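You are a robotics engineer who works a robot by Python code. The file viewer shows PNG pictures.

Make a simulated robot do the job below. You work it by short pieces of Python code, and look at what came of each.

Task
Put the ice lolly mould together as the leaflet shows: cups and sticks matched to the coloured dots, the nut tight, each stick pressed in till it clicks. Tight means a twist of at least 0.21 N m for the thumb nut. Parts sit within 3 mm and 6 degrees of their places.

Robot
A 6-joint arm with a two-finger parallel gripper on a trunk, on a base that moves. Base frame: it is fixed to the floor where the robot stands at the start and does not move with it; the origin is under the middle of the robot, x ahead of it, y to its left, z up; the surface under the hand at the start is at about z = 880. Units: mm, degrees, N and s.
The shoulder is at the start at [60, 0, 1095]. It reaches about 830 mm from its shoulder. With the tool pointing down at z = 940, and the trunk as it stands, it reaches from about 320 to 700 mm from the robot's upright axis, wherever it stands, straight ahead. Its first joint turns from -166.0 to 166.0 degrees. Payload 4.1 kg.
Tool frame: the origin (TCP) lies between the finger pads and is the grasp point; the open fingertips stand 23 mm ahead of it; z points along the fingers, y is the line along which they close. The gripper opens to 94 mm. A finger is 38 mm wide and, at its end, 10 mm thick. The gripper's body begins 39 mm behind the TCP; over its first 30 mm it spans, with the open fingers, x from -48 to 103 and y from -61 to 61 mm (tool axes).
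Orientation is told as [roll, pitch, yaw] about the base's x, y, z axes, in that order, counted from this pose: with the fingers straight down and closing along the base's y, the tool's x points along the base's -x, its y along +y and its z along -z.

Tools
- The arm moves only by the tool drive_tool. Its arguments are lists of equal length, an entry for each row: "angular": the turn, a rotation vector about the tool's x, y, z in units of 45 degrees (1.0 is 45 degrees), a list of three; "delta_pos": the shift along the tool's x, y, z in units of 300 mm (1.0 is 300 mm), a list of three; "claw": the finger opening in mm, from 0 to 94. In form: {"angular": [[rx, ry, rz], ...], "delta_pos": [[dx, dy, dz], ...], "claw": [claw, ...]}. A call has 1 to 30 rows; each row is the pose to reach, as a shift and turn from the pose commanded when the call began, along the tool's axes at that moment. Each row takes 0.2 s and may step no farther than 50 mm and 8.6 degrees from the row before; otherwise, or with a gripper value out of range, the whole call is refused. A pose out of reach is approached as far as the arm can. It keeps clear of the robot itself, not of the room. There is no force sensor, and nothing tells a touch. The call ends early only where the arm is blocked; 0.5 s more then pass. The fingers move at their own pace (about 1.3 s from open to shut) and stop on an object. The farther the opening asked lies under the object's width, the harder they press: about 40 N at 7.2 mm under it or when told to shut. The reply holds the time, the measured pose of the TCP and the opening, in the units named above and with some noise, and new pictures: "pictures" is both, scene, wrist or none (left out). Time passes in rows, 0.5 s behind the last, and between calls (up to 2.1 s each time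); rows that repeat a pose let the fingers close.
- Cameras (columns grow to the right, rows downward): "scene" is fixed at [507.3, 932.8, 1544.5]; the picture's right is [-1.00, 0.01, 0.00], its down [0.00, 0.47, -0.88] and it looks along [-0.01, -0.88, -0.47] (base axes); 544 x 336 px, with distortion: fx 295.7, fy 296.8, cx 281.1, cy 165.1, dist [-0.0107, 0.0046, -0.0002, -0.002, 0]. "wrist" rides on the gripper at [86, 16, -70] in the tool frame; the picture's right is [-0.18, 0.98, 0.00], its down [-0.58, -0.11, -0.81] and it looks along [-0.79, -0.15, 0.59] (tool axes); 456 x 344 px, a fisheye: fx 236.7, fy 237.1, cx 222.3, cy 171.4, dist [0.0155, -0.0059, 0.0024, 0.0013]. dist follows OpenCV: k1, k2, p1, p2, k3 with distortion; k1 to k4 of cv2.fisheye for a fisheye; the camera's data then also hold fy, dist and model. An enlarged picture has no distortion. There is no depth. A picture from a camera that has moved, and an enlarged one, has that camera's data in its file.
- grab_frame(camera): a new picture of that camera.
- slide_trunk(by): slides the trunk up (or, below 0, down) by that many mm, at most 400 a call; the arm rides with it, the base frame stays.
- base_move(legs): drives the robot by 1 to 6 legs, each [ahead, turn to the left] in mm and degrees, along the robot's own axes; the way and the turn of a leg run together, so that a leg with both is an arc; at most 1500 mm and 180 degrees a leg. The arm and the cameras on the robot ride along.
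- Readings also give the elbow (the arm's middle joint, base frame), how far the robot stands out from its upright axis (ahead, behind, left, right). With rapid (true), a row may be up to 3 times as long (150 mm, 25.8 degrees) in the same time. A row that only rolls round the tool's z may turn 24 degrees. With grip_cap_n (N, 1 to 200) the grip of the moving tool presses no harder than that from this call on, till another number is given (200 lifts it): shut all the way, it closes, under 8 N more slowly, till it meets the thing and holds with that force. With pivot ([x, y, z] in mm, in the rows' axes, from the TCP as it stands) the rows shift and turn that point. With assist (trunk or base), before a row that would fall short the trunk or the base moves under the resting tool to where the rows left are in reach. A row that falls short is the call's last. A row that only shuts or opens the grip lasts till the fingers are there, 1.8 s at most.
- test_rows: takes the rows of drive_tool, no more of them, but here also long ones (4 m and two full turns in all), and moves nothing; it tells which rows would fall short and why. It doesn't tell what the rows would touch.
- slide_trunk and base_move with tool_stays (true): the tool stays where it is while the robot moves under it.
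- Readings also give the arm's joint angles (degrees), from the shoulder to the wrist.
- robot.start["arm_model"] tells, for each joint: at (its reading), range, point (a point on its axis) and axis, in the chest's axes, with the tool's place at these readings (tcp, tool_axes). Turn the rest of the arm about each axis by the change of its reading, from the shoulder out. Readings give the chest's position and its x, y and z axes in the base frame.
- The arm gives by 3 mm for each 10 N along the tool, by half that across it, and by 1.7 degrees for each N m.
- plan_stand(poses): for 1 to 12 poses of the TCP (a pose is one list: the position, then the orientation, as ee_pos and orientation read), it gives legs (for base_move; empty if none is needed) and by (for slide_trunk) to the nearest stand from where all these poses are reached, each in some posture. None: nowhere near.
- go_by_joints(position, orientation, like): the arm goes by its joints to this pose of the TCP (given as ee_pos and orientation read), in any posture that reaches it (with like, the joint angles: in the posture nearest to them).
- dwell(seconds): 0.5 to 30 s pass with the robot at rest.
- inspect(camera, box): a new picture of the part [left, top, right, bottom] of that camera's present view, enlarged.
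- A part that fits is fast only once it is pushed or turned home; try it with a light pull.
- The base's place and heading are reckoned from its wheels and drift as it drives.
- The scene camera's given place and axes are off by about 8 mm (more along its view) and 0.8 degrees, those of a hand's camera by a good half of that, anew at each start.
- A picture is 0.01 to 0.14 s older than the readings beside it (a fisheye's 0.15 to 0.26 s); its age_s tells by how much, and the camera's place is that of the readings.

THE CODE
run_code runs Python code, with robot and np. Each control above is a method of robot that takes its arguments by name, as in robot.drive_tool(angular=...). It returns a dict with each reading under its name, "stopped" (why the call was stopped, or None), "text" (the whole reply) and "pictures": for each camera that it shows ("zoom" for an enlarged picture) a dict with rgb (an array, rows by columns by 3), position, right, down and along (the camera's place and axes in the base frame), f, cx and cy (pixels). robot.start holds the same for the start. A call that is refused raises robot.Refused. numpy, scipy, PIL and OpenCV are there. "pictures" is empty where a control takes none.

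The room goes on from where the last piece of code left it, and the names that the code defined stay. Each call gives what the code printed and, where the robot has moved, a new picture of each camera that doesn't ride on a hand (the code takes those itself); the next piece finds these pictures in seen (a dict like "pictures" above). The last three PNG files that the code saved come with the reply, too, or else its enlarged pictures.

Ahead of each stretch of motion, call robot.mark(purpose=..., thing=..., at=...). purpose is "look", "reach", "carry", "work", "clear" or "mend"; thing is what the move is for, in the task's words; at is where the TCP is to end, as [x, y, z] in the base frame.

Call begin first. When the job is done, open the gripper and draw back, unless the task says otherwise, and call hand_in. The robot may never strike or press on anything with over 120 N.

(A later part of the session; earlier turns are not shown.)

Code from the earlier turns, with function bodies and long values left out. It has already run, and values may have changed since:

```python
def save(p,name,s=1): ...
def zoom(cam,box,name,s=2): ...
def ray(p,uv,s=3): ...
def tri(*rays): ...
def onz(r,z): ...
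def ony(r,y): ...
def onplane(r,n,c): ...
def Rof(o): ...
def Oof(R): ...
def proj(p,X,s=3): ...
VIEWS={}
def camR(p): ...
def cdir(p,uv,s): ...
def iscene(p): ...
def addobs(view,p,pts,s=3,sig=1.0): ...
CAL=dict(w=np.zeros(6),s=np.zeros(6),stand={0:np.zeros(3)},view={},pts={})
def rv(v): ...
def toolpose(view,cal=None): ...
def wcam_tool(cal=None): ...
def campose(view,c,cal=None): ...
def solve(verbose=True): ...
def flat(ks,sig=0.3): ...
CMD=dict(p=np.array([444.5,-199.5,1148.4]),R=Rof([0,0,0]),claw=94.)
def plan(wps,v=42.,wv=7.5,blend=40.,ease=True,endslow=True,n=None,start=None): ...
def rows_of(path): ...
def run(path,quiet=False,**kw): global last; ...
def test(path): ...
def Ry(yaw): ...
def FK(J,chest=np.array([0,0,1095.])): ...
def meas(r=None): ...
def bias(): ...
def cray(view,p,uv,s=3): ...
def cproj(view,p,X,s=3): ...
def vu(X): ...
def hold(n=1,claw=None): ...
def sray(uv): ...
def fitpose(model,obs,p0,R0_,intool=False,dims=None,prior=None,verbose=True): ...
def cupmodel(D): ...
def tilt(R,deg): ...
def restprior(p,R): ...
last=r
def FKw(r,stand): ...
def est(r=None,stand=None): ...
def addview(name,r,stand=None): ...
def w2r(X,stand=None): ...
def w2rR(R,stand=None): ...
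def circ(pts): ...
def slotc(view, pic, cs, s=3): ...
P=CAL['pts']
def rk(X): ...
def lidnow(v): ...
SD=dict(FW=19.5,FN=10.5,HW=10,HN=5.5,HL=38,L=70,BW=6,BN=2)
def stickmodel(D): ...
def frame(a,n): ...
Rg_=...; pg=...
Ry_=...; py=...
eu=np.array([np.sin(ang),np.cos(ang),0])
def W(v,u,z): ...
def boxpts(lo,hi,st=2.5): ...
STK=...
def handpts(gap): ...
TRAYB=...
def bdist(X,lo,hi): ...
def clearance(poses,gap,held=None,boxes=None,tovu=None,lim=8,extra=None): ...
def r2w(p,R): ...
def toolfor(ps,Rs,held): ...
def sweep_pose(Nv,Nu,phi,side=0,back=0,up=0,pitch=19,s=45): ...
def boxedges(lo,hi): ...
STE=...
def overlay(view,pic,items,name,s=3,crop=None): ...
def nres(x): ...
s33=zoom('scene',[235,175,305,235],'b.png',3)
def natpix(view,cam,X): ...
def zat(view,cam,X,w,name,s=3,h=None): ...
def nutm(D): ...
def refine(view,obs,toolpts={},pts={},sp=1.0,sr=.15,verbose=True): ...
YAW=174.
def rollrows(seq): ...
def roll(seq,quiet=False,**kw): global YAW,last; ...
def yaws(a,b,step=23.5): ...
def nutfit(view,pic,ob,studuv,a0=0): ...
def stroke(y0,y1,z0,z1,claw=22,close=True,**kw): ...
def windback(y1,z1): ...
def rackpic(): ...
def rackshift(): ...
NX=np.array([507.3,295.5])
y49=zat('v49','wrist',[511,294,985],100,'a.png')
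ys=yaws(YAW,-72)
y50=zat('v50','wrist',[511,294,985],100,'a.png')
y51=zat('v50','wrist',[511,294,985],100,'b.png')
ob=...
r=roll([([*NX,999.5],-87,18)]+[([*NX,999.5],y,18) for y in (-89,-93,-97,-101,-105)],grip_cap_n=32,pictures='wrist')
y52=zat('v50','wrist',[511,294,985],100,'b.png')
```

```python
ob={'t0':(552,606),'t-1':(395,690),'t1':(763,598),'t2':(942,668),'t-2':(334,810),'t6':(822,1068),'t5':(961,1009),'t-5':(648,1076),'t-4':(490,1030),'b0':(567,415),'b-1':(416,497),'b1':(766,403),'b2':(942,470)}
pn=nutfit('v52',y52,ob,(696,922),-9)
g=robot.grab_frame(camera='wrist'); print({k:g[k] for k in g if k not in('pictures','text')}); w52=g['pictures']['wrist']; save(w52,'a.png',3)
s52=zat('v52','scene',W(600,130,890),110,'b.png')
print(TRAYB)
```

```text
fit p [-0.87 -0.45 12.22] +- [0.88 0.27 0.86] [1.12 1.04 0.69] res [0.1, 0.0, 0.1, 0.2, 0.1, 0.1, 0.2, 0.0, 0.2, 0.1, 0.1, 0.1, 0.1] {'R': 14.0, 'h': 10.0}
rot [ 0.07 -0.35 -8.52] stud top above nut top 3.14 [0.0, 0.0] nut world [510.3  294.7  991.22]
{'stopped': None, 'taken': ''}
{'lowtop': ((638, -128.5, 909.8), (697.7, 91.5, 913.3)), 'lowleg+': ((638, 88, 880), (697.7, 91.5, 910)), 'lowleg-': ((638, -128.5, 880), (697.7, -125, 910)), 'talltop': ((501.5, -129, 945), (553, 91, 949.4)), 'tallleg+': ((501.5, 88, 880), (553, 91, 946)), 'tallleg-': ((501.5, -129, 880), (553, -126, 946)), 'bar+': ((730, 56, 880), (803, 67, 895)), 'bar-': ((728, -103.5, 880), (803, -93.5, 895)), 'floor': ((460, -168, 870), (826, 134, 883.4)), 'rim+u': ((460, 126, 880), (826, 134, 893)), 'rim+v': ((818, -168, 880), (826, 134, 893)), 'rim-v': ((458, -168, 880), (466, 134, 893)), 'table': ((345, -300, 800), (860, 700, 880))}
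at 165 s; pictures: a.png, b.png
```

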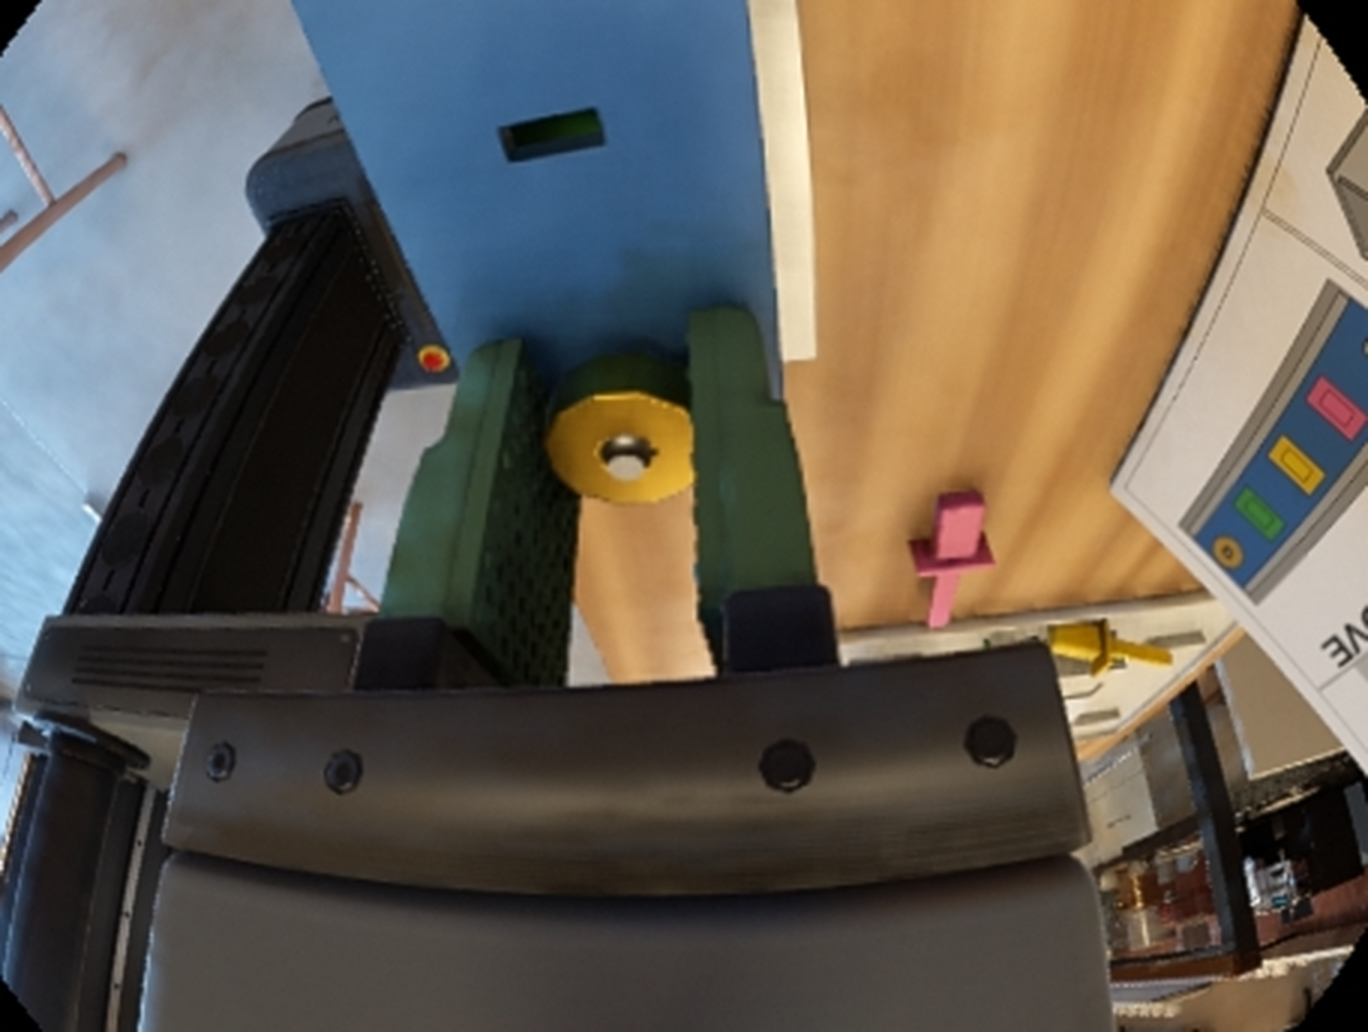

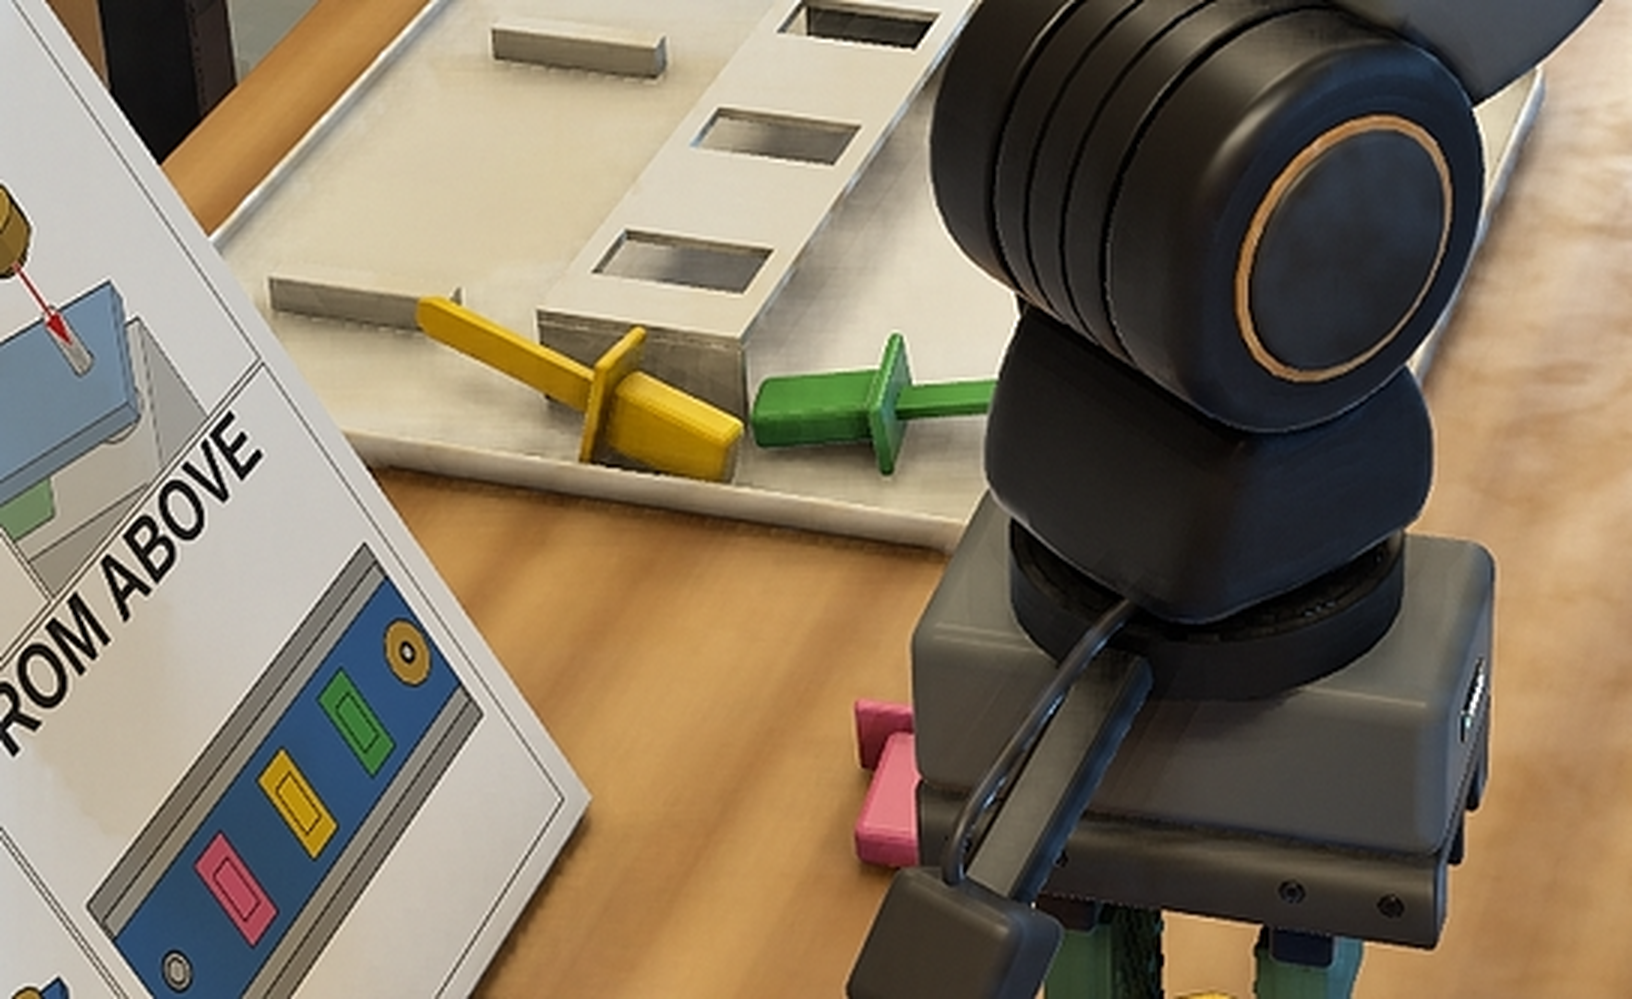

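```python
def camyaw(p):
    a,B=WC0 if 'WC0' in globals() else wcam_tool(CAL)
    Rc=np.array([p['right'],p['down'],p['along']]).T
    return Oof(Rc@B.T)
try: print([camyaw(p) for p in (y50,y51,y52,w52)])
except Exception as e: print(e)
y53=zat('v52','wrist',W(535,205,892),80,'a.png')
save(s33,'b.png',3); print(SD)
y54=zat('v52','wrist',W(660,110,900),90,'c.png')
```

```text
[array([  0.05,   0.65, -72.51]), array([ -0.02,   0.48, -87.44]), array([   0.02,    0.5 , -104.29]), array([   0.02,    0.5 , -104.29])]
{'FW': 18.96, 'FN': 9.96, 'HW': 8.85, 'HN': 4.31, 'HL': 37.32, 'L': 59.89, 'BW': 5.12, 'BN': 2, 'TL': 6.89}
at 165 s; pictures: a.png, b.png, c.png
```

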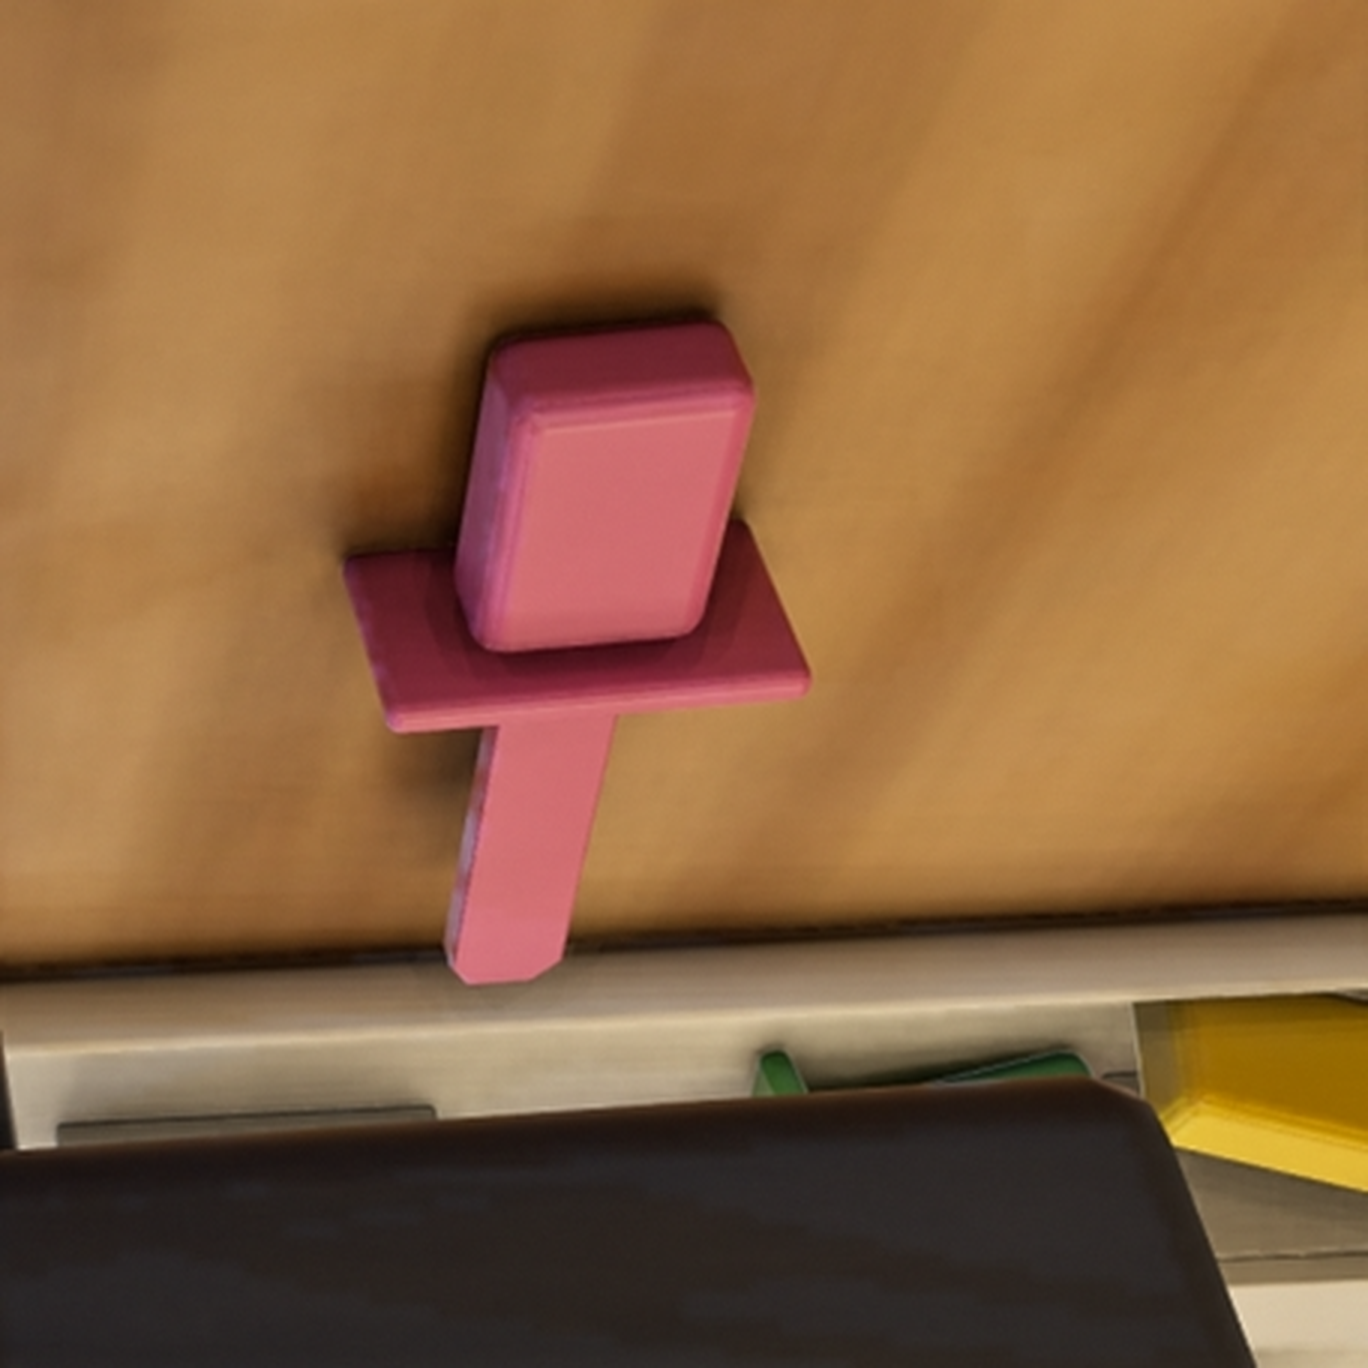

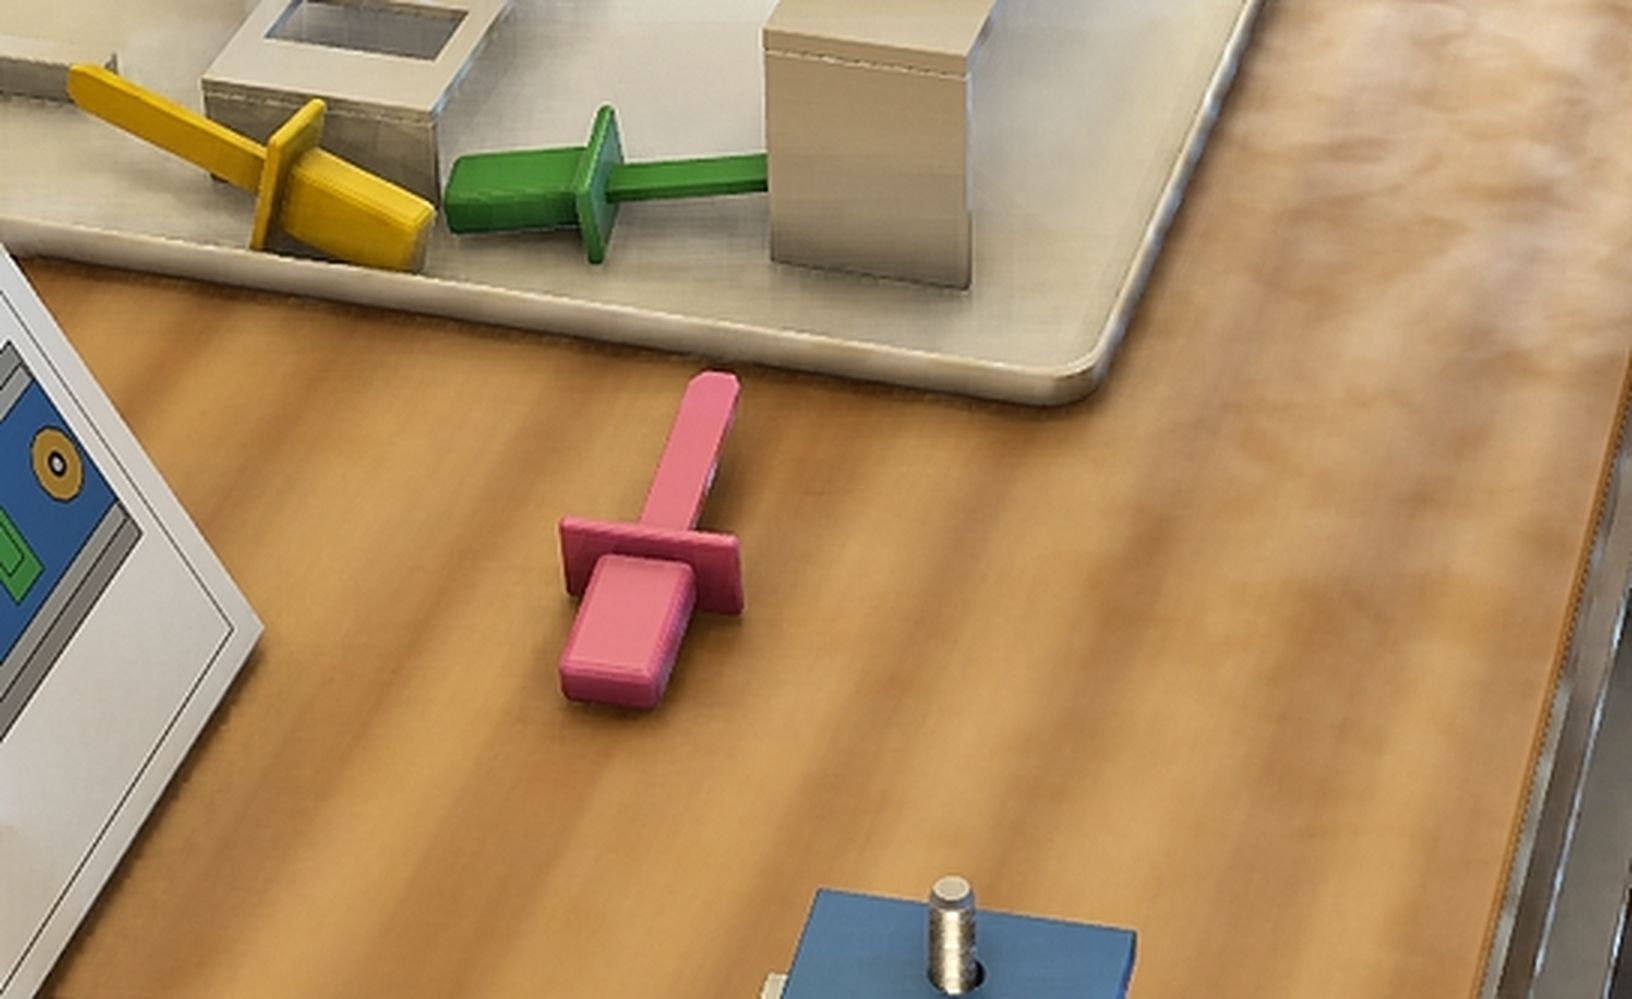

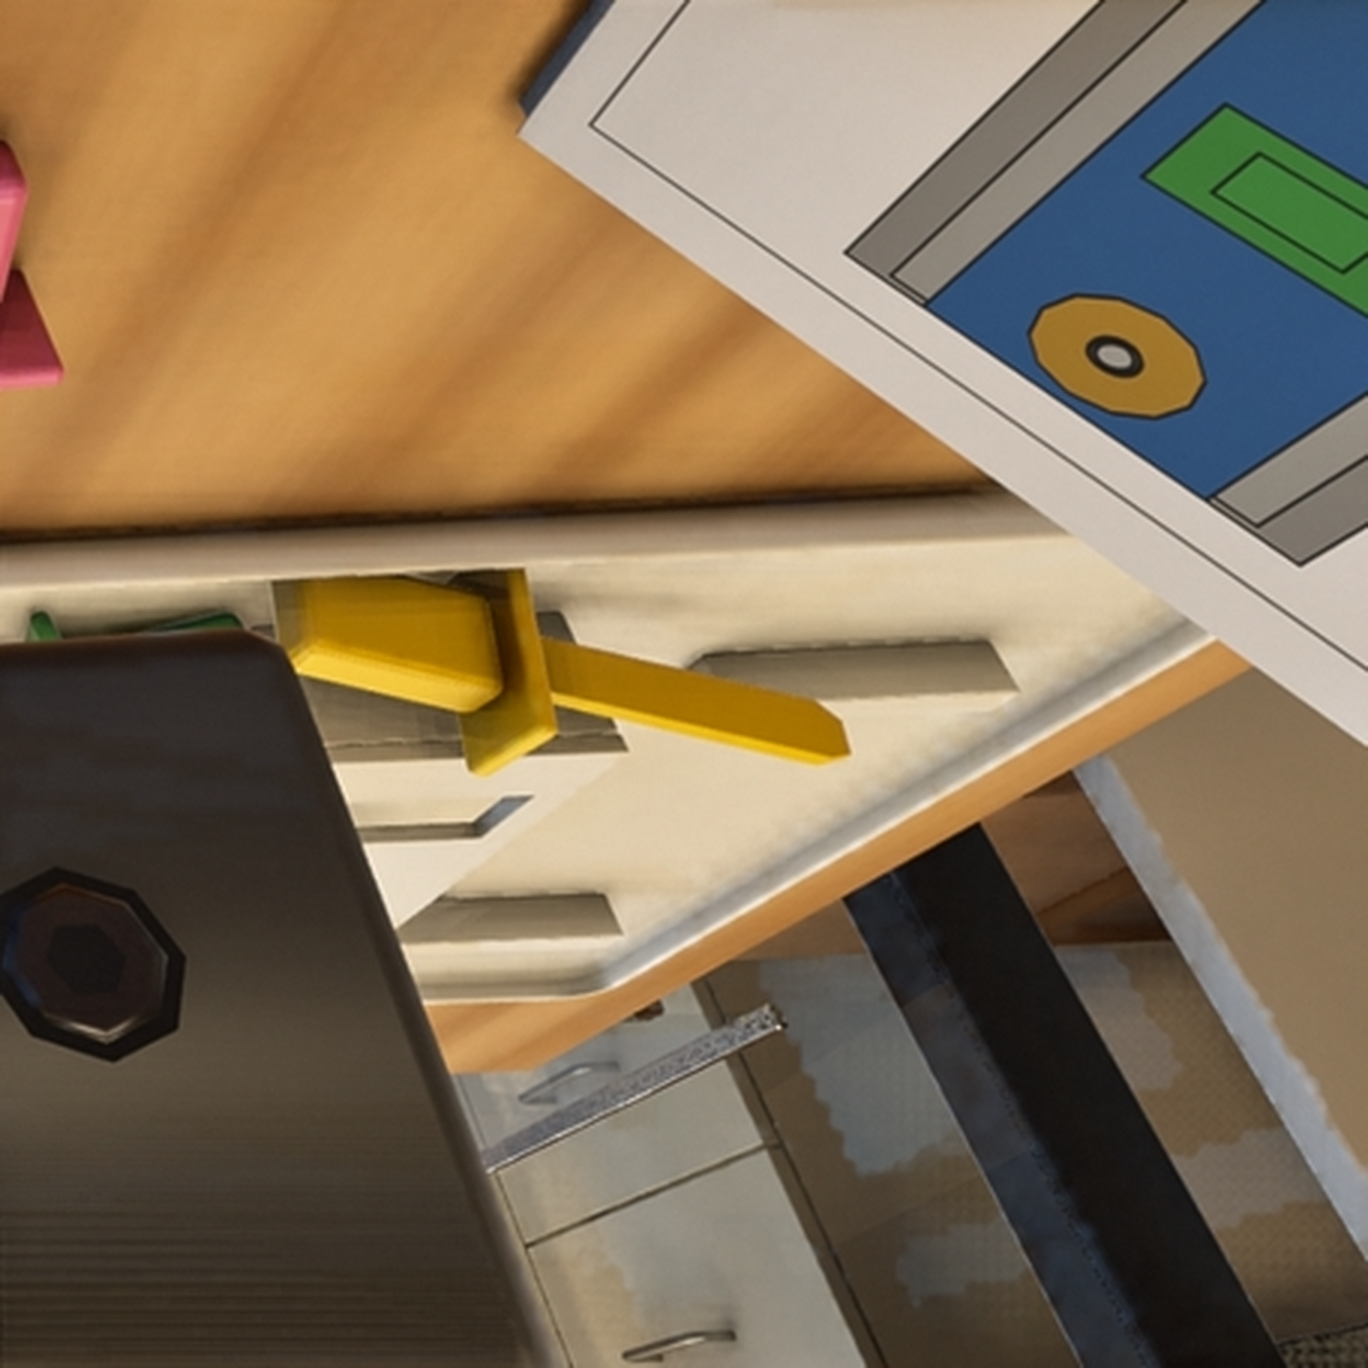

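```python
def stickm2(D):
    M=stickmodel(D); M['tiptop']=(0,1.5,-60); 
    for sw,a in((1,'+'),(-1,'-')):
        for sn,b in((1,'+'),(-1,'-')):
            M['fh'+a+b]=(sw*19.3,sn*10.3,2.5); M['fb'+a+b]=(sw*19.3,sn*10.3,.5)
    return M
obw={'f++':(394,722),'f-+':(804,686),'fh+-':(349,564),'fh--':(740,525),'h++':(529,408),'h-+':(737,389),'h+-':(507,354),'h--':(713,335),'tiptop':(500,982)}
obs_={'tiptop':(717,373),'f-+':(564,521),'f++':(736,539),'fh+-':(740,610),'h-+':(570,668),'h++':(651,677),'h+-':(649,703),'h--':(569,694)}
pp,Rp,D=fitpose(stickm2,[('v52',y53,obw,3),('v52',s33,obs_,3)],W(535,217,891),frame(eu3 if 'eu3' in globals() else [*eu[:2],-.1],[0,0,1]))
print(vu(pp),Rp, 'az',np.degrees(np.arctan2(Rp[1,2],Rp[0,2])),'el',np.degrees(np.arcsin(Rp[2,2])))
Xs=np.vstack([pp+X@Rp.T for X in STK.values()]); print('min z',Xs[:,2].min())
overlay('v52',y53,[(STE,pp,Rp,'cyan')],'a.png'); overlay('v52',s33,[(STE,pp,Rp,'cyan')],'b.png',crop=(450,300,900,760))
overlay('v52',y54,[(STE,py,Ry_,'cyan'),(STE,pg,Rg_,'red')],'c.png',crop=(0,450,1000,900))
print(vu(py),Ry_,vu(pg),Rg_)
```

```text
fit p [566.94  77.26 899.98] +- [0.45 1.76 1.17] [0.41 0.86 0.79] res [2.2, 2.9, 0.8, 2.6, 2.8, 3.0, 2.5, 2.9, 1.6, 12.7, 8.5, 7.7, 9.1, 6.2, 6.0, 7.4, 7.4] {}
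[524.88 227.79 899.98] [[-0.96  0.08  0.26]
 [ 0.27  0.11  0.96]
 [ 0.04  0.99 -0.13]] az 74.93765263462548 el -7.3271903591367336
min z 887.7983671982199
[666.47 116.08 904.21] [[-0.23  0.41 -0.88]
 [ 0.08  0.91  0.4 ]
 [ 0.97  0.02 -0.24]] [595.05  83.28 895.23] [[ 0.1   0.14  0.98]
 [ 0.99 -0.02 -0.1 ]
 [ 0.    0.99 -0.14]]
at 165 s; pictures: a.png, b.png, c.png
```

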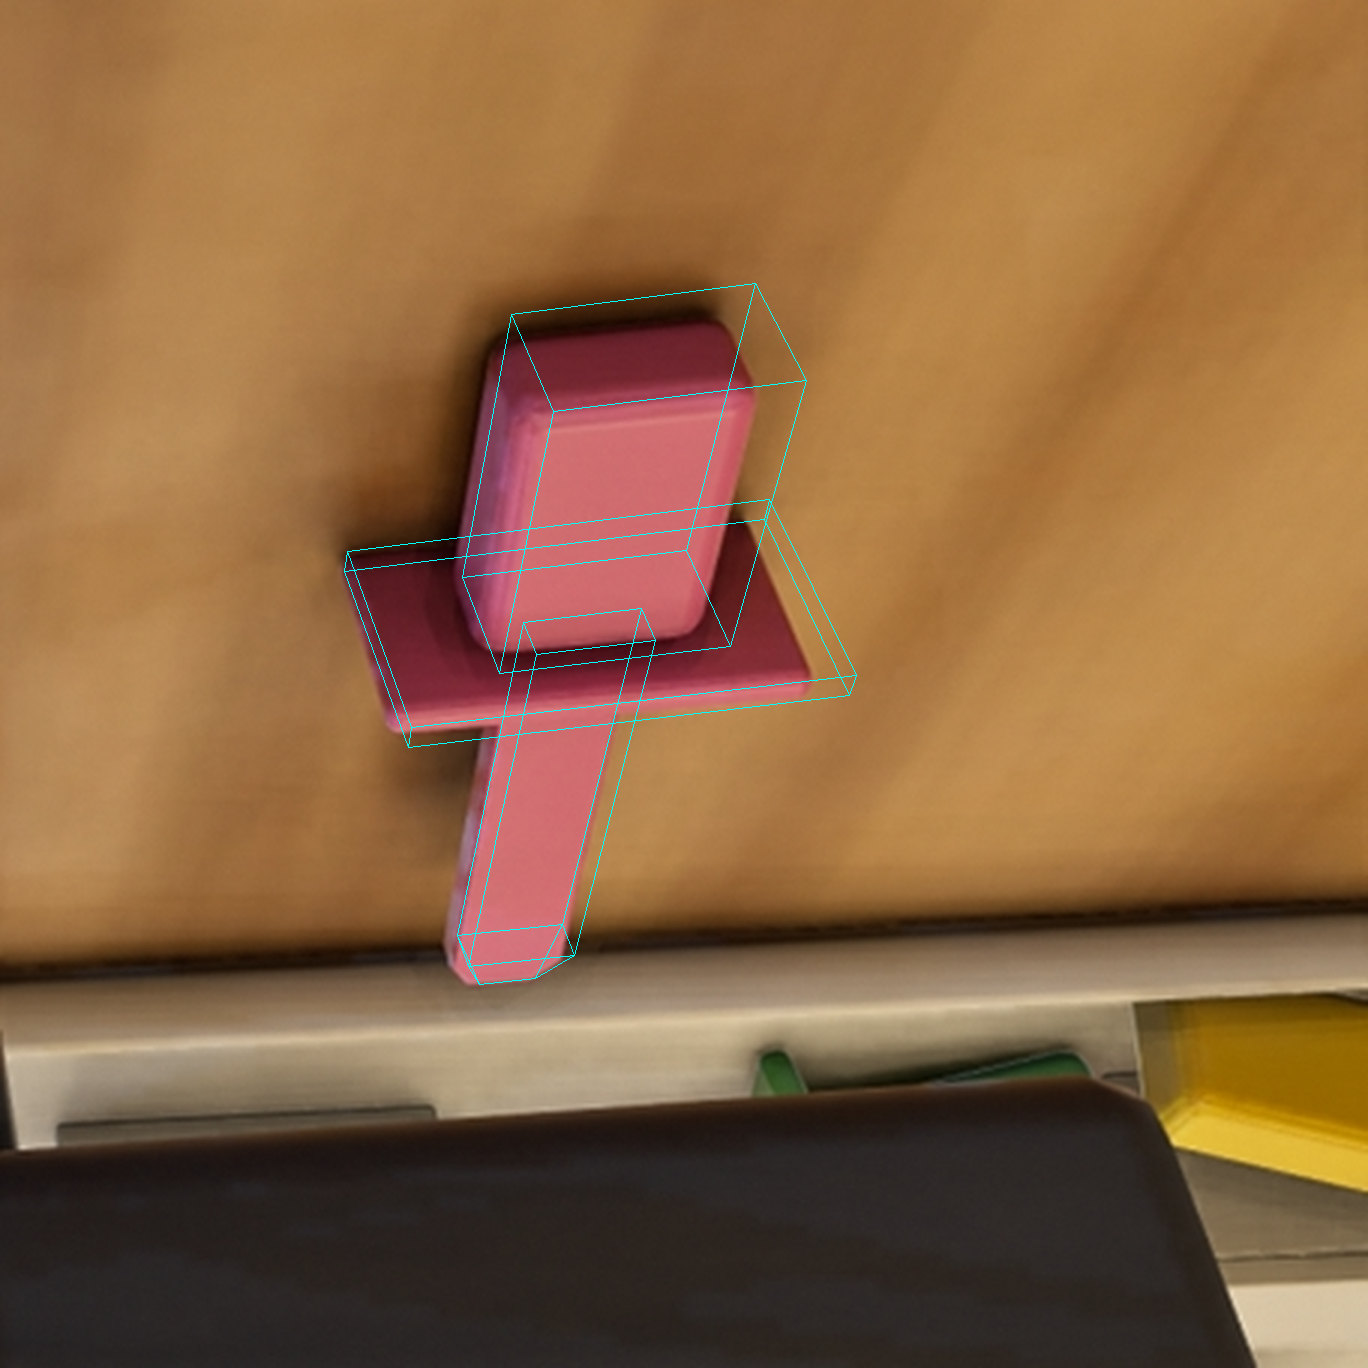

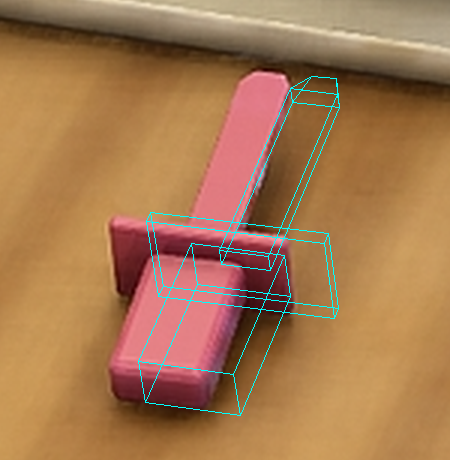

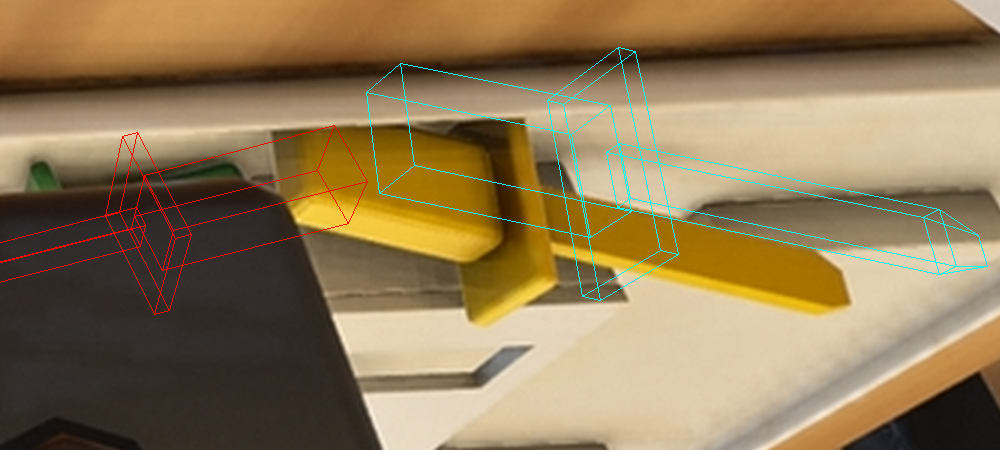

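```python
for p in (w52,y52,y53,y54): print(p['f'],p['cx'],p['cy'],p['position'],p['right'],p['along'])
print(campose('v52','w')); print(VIEWS['v52'],CAL['view'].get('v52'))
y55=zat('v52','wrist',[525,350,976],170,'a.png')
```

```text
236.7 222.3 171.4 [ 544.7  377.3 1073.1] [ 0.91 -0.41  0.  ] [-0.33 -0.73 -0.59]
1019.4 290.1 373.0 [ 544.7  377.3 1073.1] [ 0.91 -0.41  0.  ] [-0.33 -0.73 -0.59]
1089.3 -271.6 144.3 [ 544.7  377.3 1073.1] [ 0.91 -0.41  0.  ] [-0.33 -0.73 -0.59]
702.9 -328.7 71.0 [ 544.7  377.3 1073.1] [ 0.91 -0.41  0.  ] [-0.33 -0.73 -0.59]
(array([ 552.78,  373.15, 1068.37]), array([[ 0.91, -0.24, -0.33],
       [-0.41, -0.54, -0.74],
       [ 0.  ,  0.81, -0.59]]))
{'p': array([ 508.67,  296.5 , 1003.45]), 'R': array([[ 0.24,  0.97,  0.  ],
       [ 0.97, -0.24,  0.  ],
       [ 0.  ,  0.  , -1.  ]]), 'stand': 1} None
at 165 s; pictures: a.png
```

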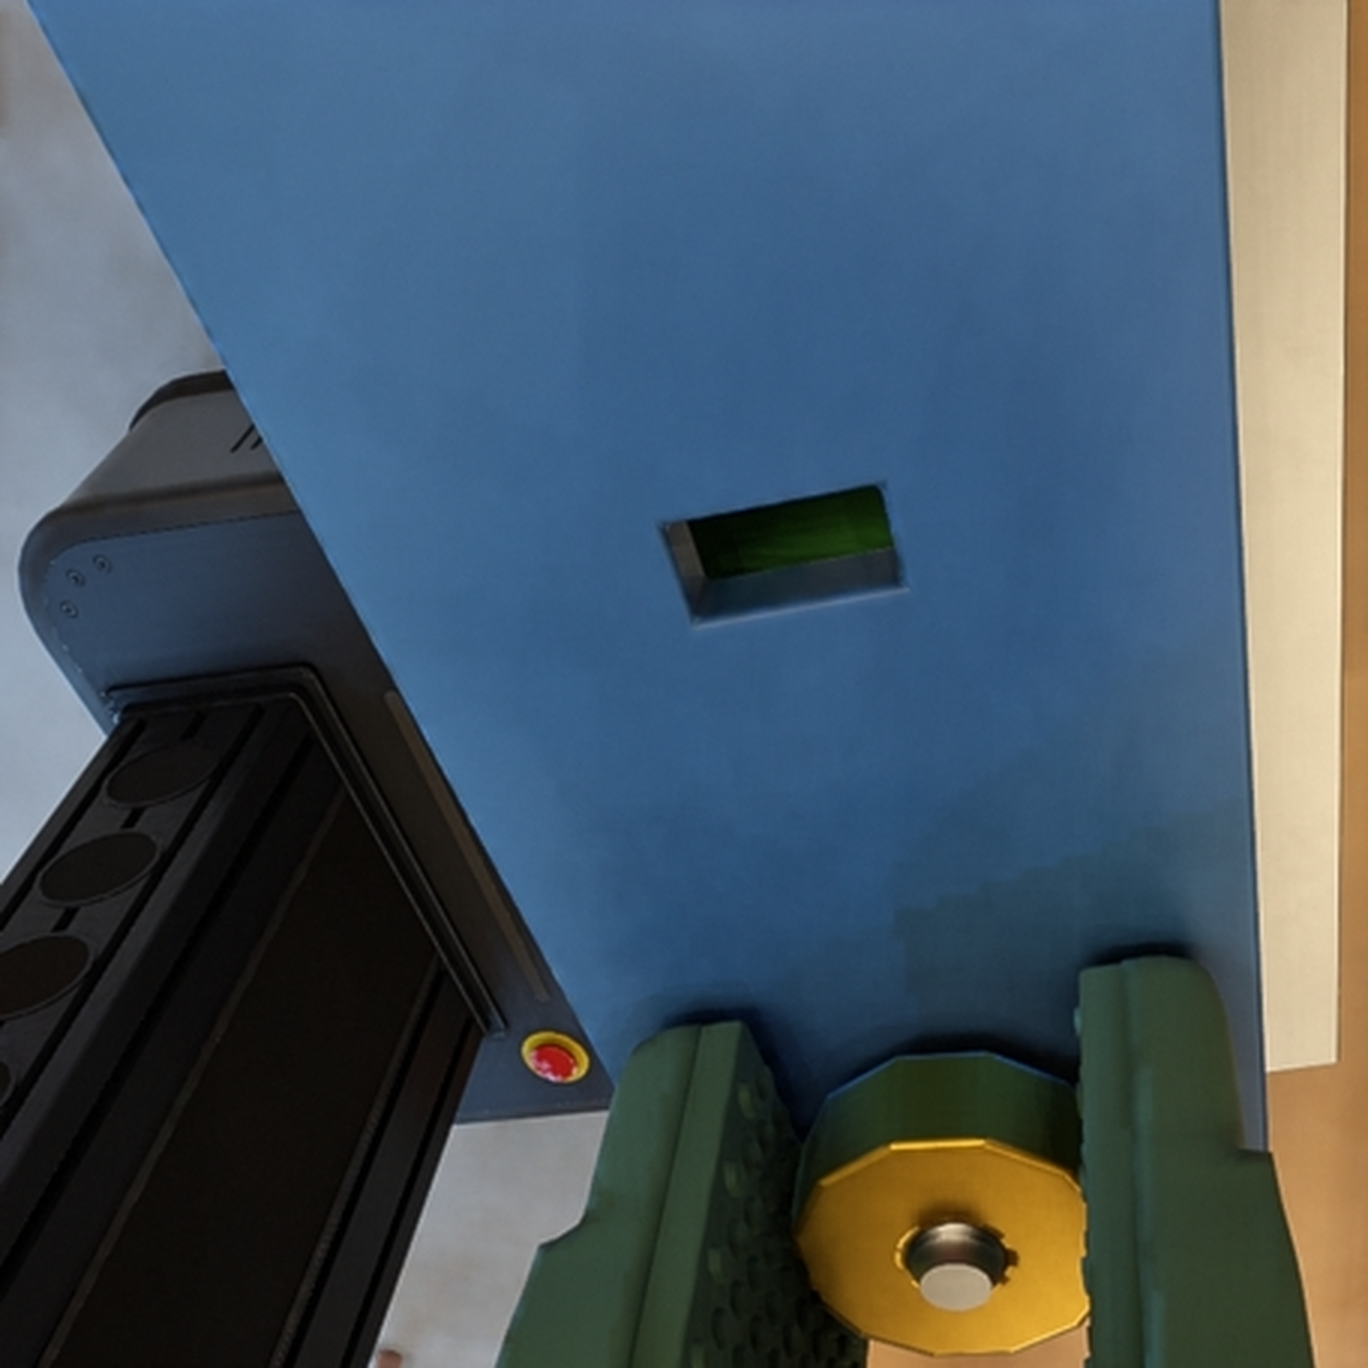

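```python
s55=zat('v52','scene',[540,420,976],70,'b.png')
for k,uv in {'G-+':(660,522),'G++':(887,481),'G+-':(909,588),'G--':(693,626)}.items(): print(k,rk(onz(cray('v52',y55,uv),975.7)))
print('stud',rk(onz(cray('v52',y55,(955,1286)),994.2)),'rt+-',rk(onz(cray('v52',y55,(1337,1061)),957.2)),rk(P['rt+-']))
pp0,Rp0,D=fitpose(stickm2,[('v52',s33,obs_,3)],W(535,217,891),frame([*eu[:2],-.13],[0,0,1]),prior=lambda p,R:[(p[2]-891.2)/.2,R[2,0]/.003,(R[2,2]+.135)/.005]); print(vu(pp0))
M=stickm2({}); pts={k:pp0+Rp0@np.array(M[k]) for k in obw}
pts['ytip']=py+Ry_@[0,0,-60]; pts['S']=P['stud']+[-.7,-.4,-.2]
tp,tR=refine('v52',[(y53,obw,3),(y54,{'ytip':(845,738)},3),(y55,{'S':(955,1286)},3)],pts=pts,sp=1.5,sr=3); print(tp,Oof(tR))
for k,uv in {'G-+':(660,522),'G++':(887,481),'G+-':(909,588),'G--':(693,626)}.items(): print(k,rk(onz(cray('v52',y55,uv),975.7)))
```

```text
G-+ [ -5.82 -49.3  975.7 ]
G++ [  8.48 -50.15 975.7 ]
G+- [  8.   -56.33 975.7 ]
G-- [ -6.4  -55.55 975.7 ]
stud [  -0.9  -102.65  994.2 ] rt+- [  34.55 -118.79  957.2 ] [  35.99 -117.77  957.23]
fit p [576.78  65.59 891.21] +- [0.17 0.38 0.2 ] [0.23 0.17 0.28] res [0.4, 0.4, 0.9, 0.6, 0.7, 0.6, 0.7, 0.6] {}
[537.51 219.22 891.21]
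view off [-0.27 -1.58 -0.7 ] [ 0.1  -0.14  2.79] res [0.3, 0.4, 0.5, 0.4, 0.8, 0.7, 0.3, 0.8, 0.6, 0.3, 0.3]
[ 510.67  293.84 1002.74] [   0.15    0.22 -101.3 ]
G-+ [ -8.07 -50.95 975.7 ]
G++ [  6.15 -51.11 975.7 ]
G+- [  5.98 -57.26 975.7 ]
G-- [ -8.34 -57.17 975.7 ]
at 165 s; pictures: b.png
```

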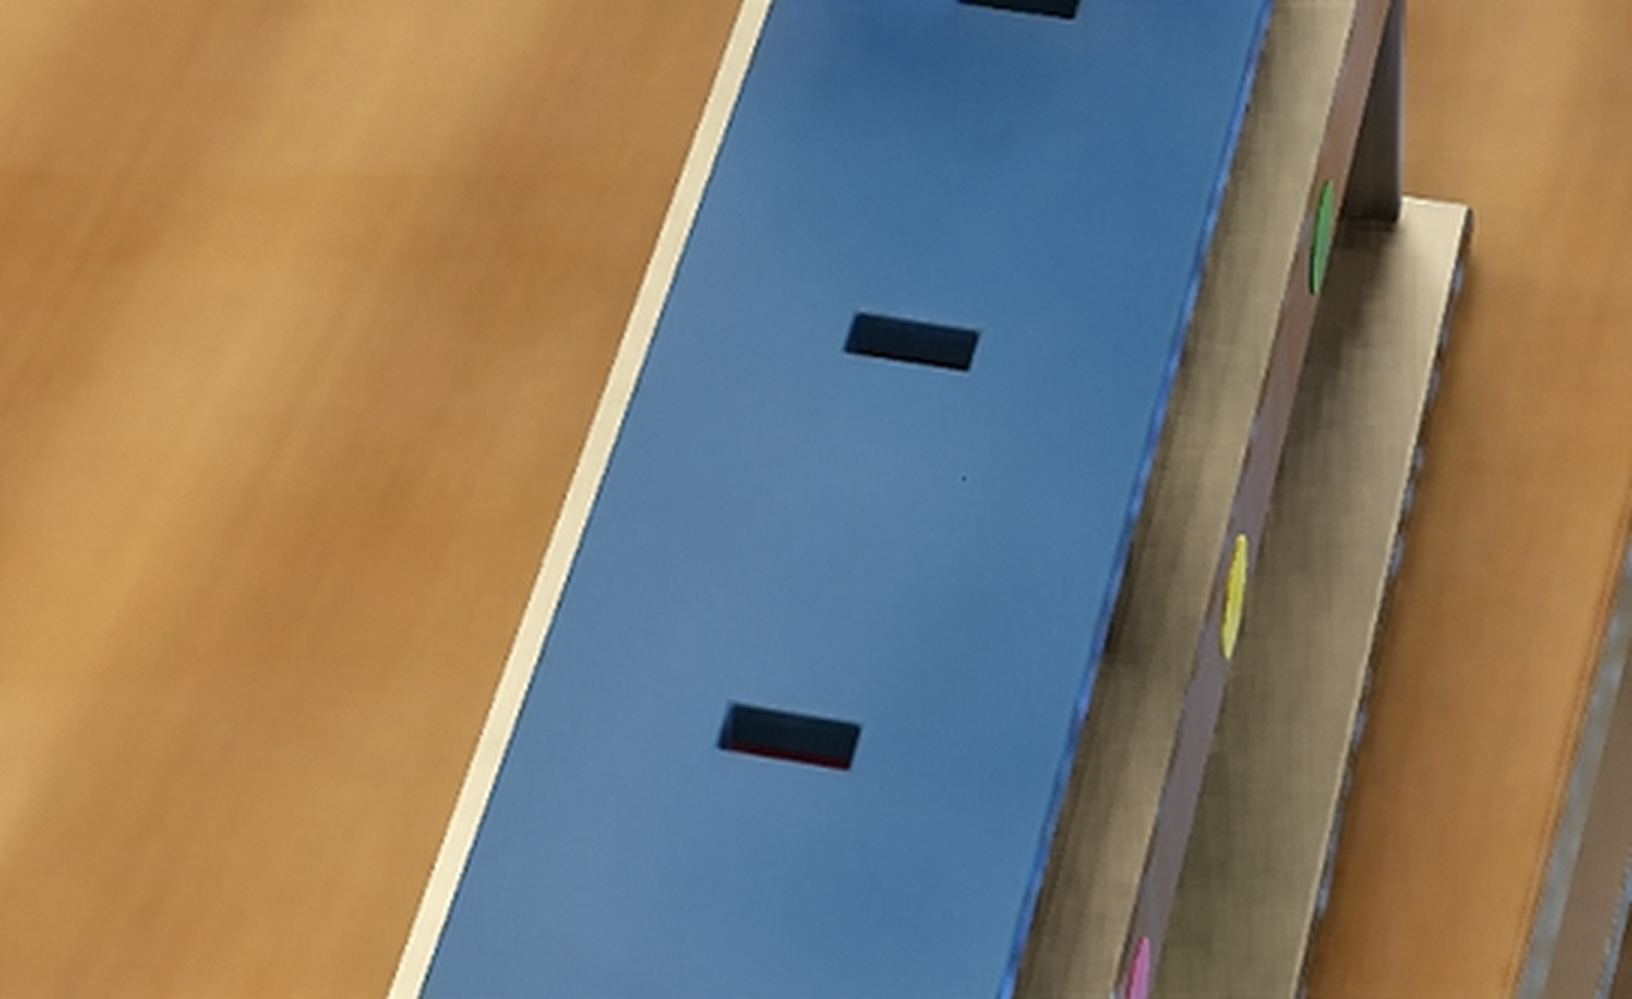

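```python
r=robot.dwell(seconds=0.5); last=r; print(r['time'],r['ee_pos'],r['orientation'],r['joint angles'],r['finger_gap']); addview('v56',r)
y56=zat('v56','wrist',W(535,205,892),80,'a.png'); y57=zat('v50','wrist',[511,294,985],100,'b.png'); print(y56.get('age_s')); rackshift()
overlay('v56',y56,[(STE,pp0,Rp0,'cyan')],'a.png')
```

```text
165.9 [508.8, 297.3, 1003.1] [0.0, 0.2, -104.2] [-54.6, 37.2, 0.0, 93.3, 0.0, 49.4, 144.2] 25.4
0.199
rack end shift mm 0.01 -0.35 0.86
at 166 s; pictures: scene, b.png, a.png
```

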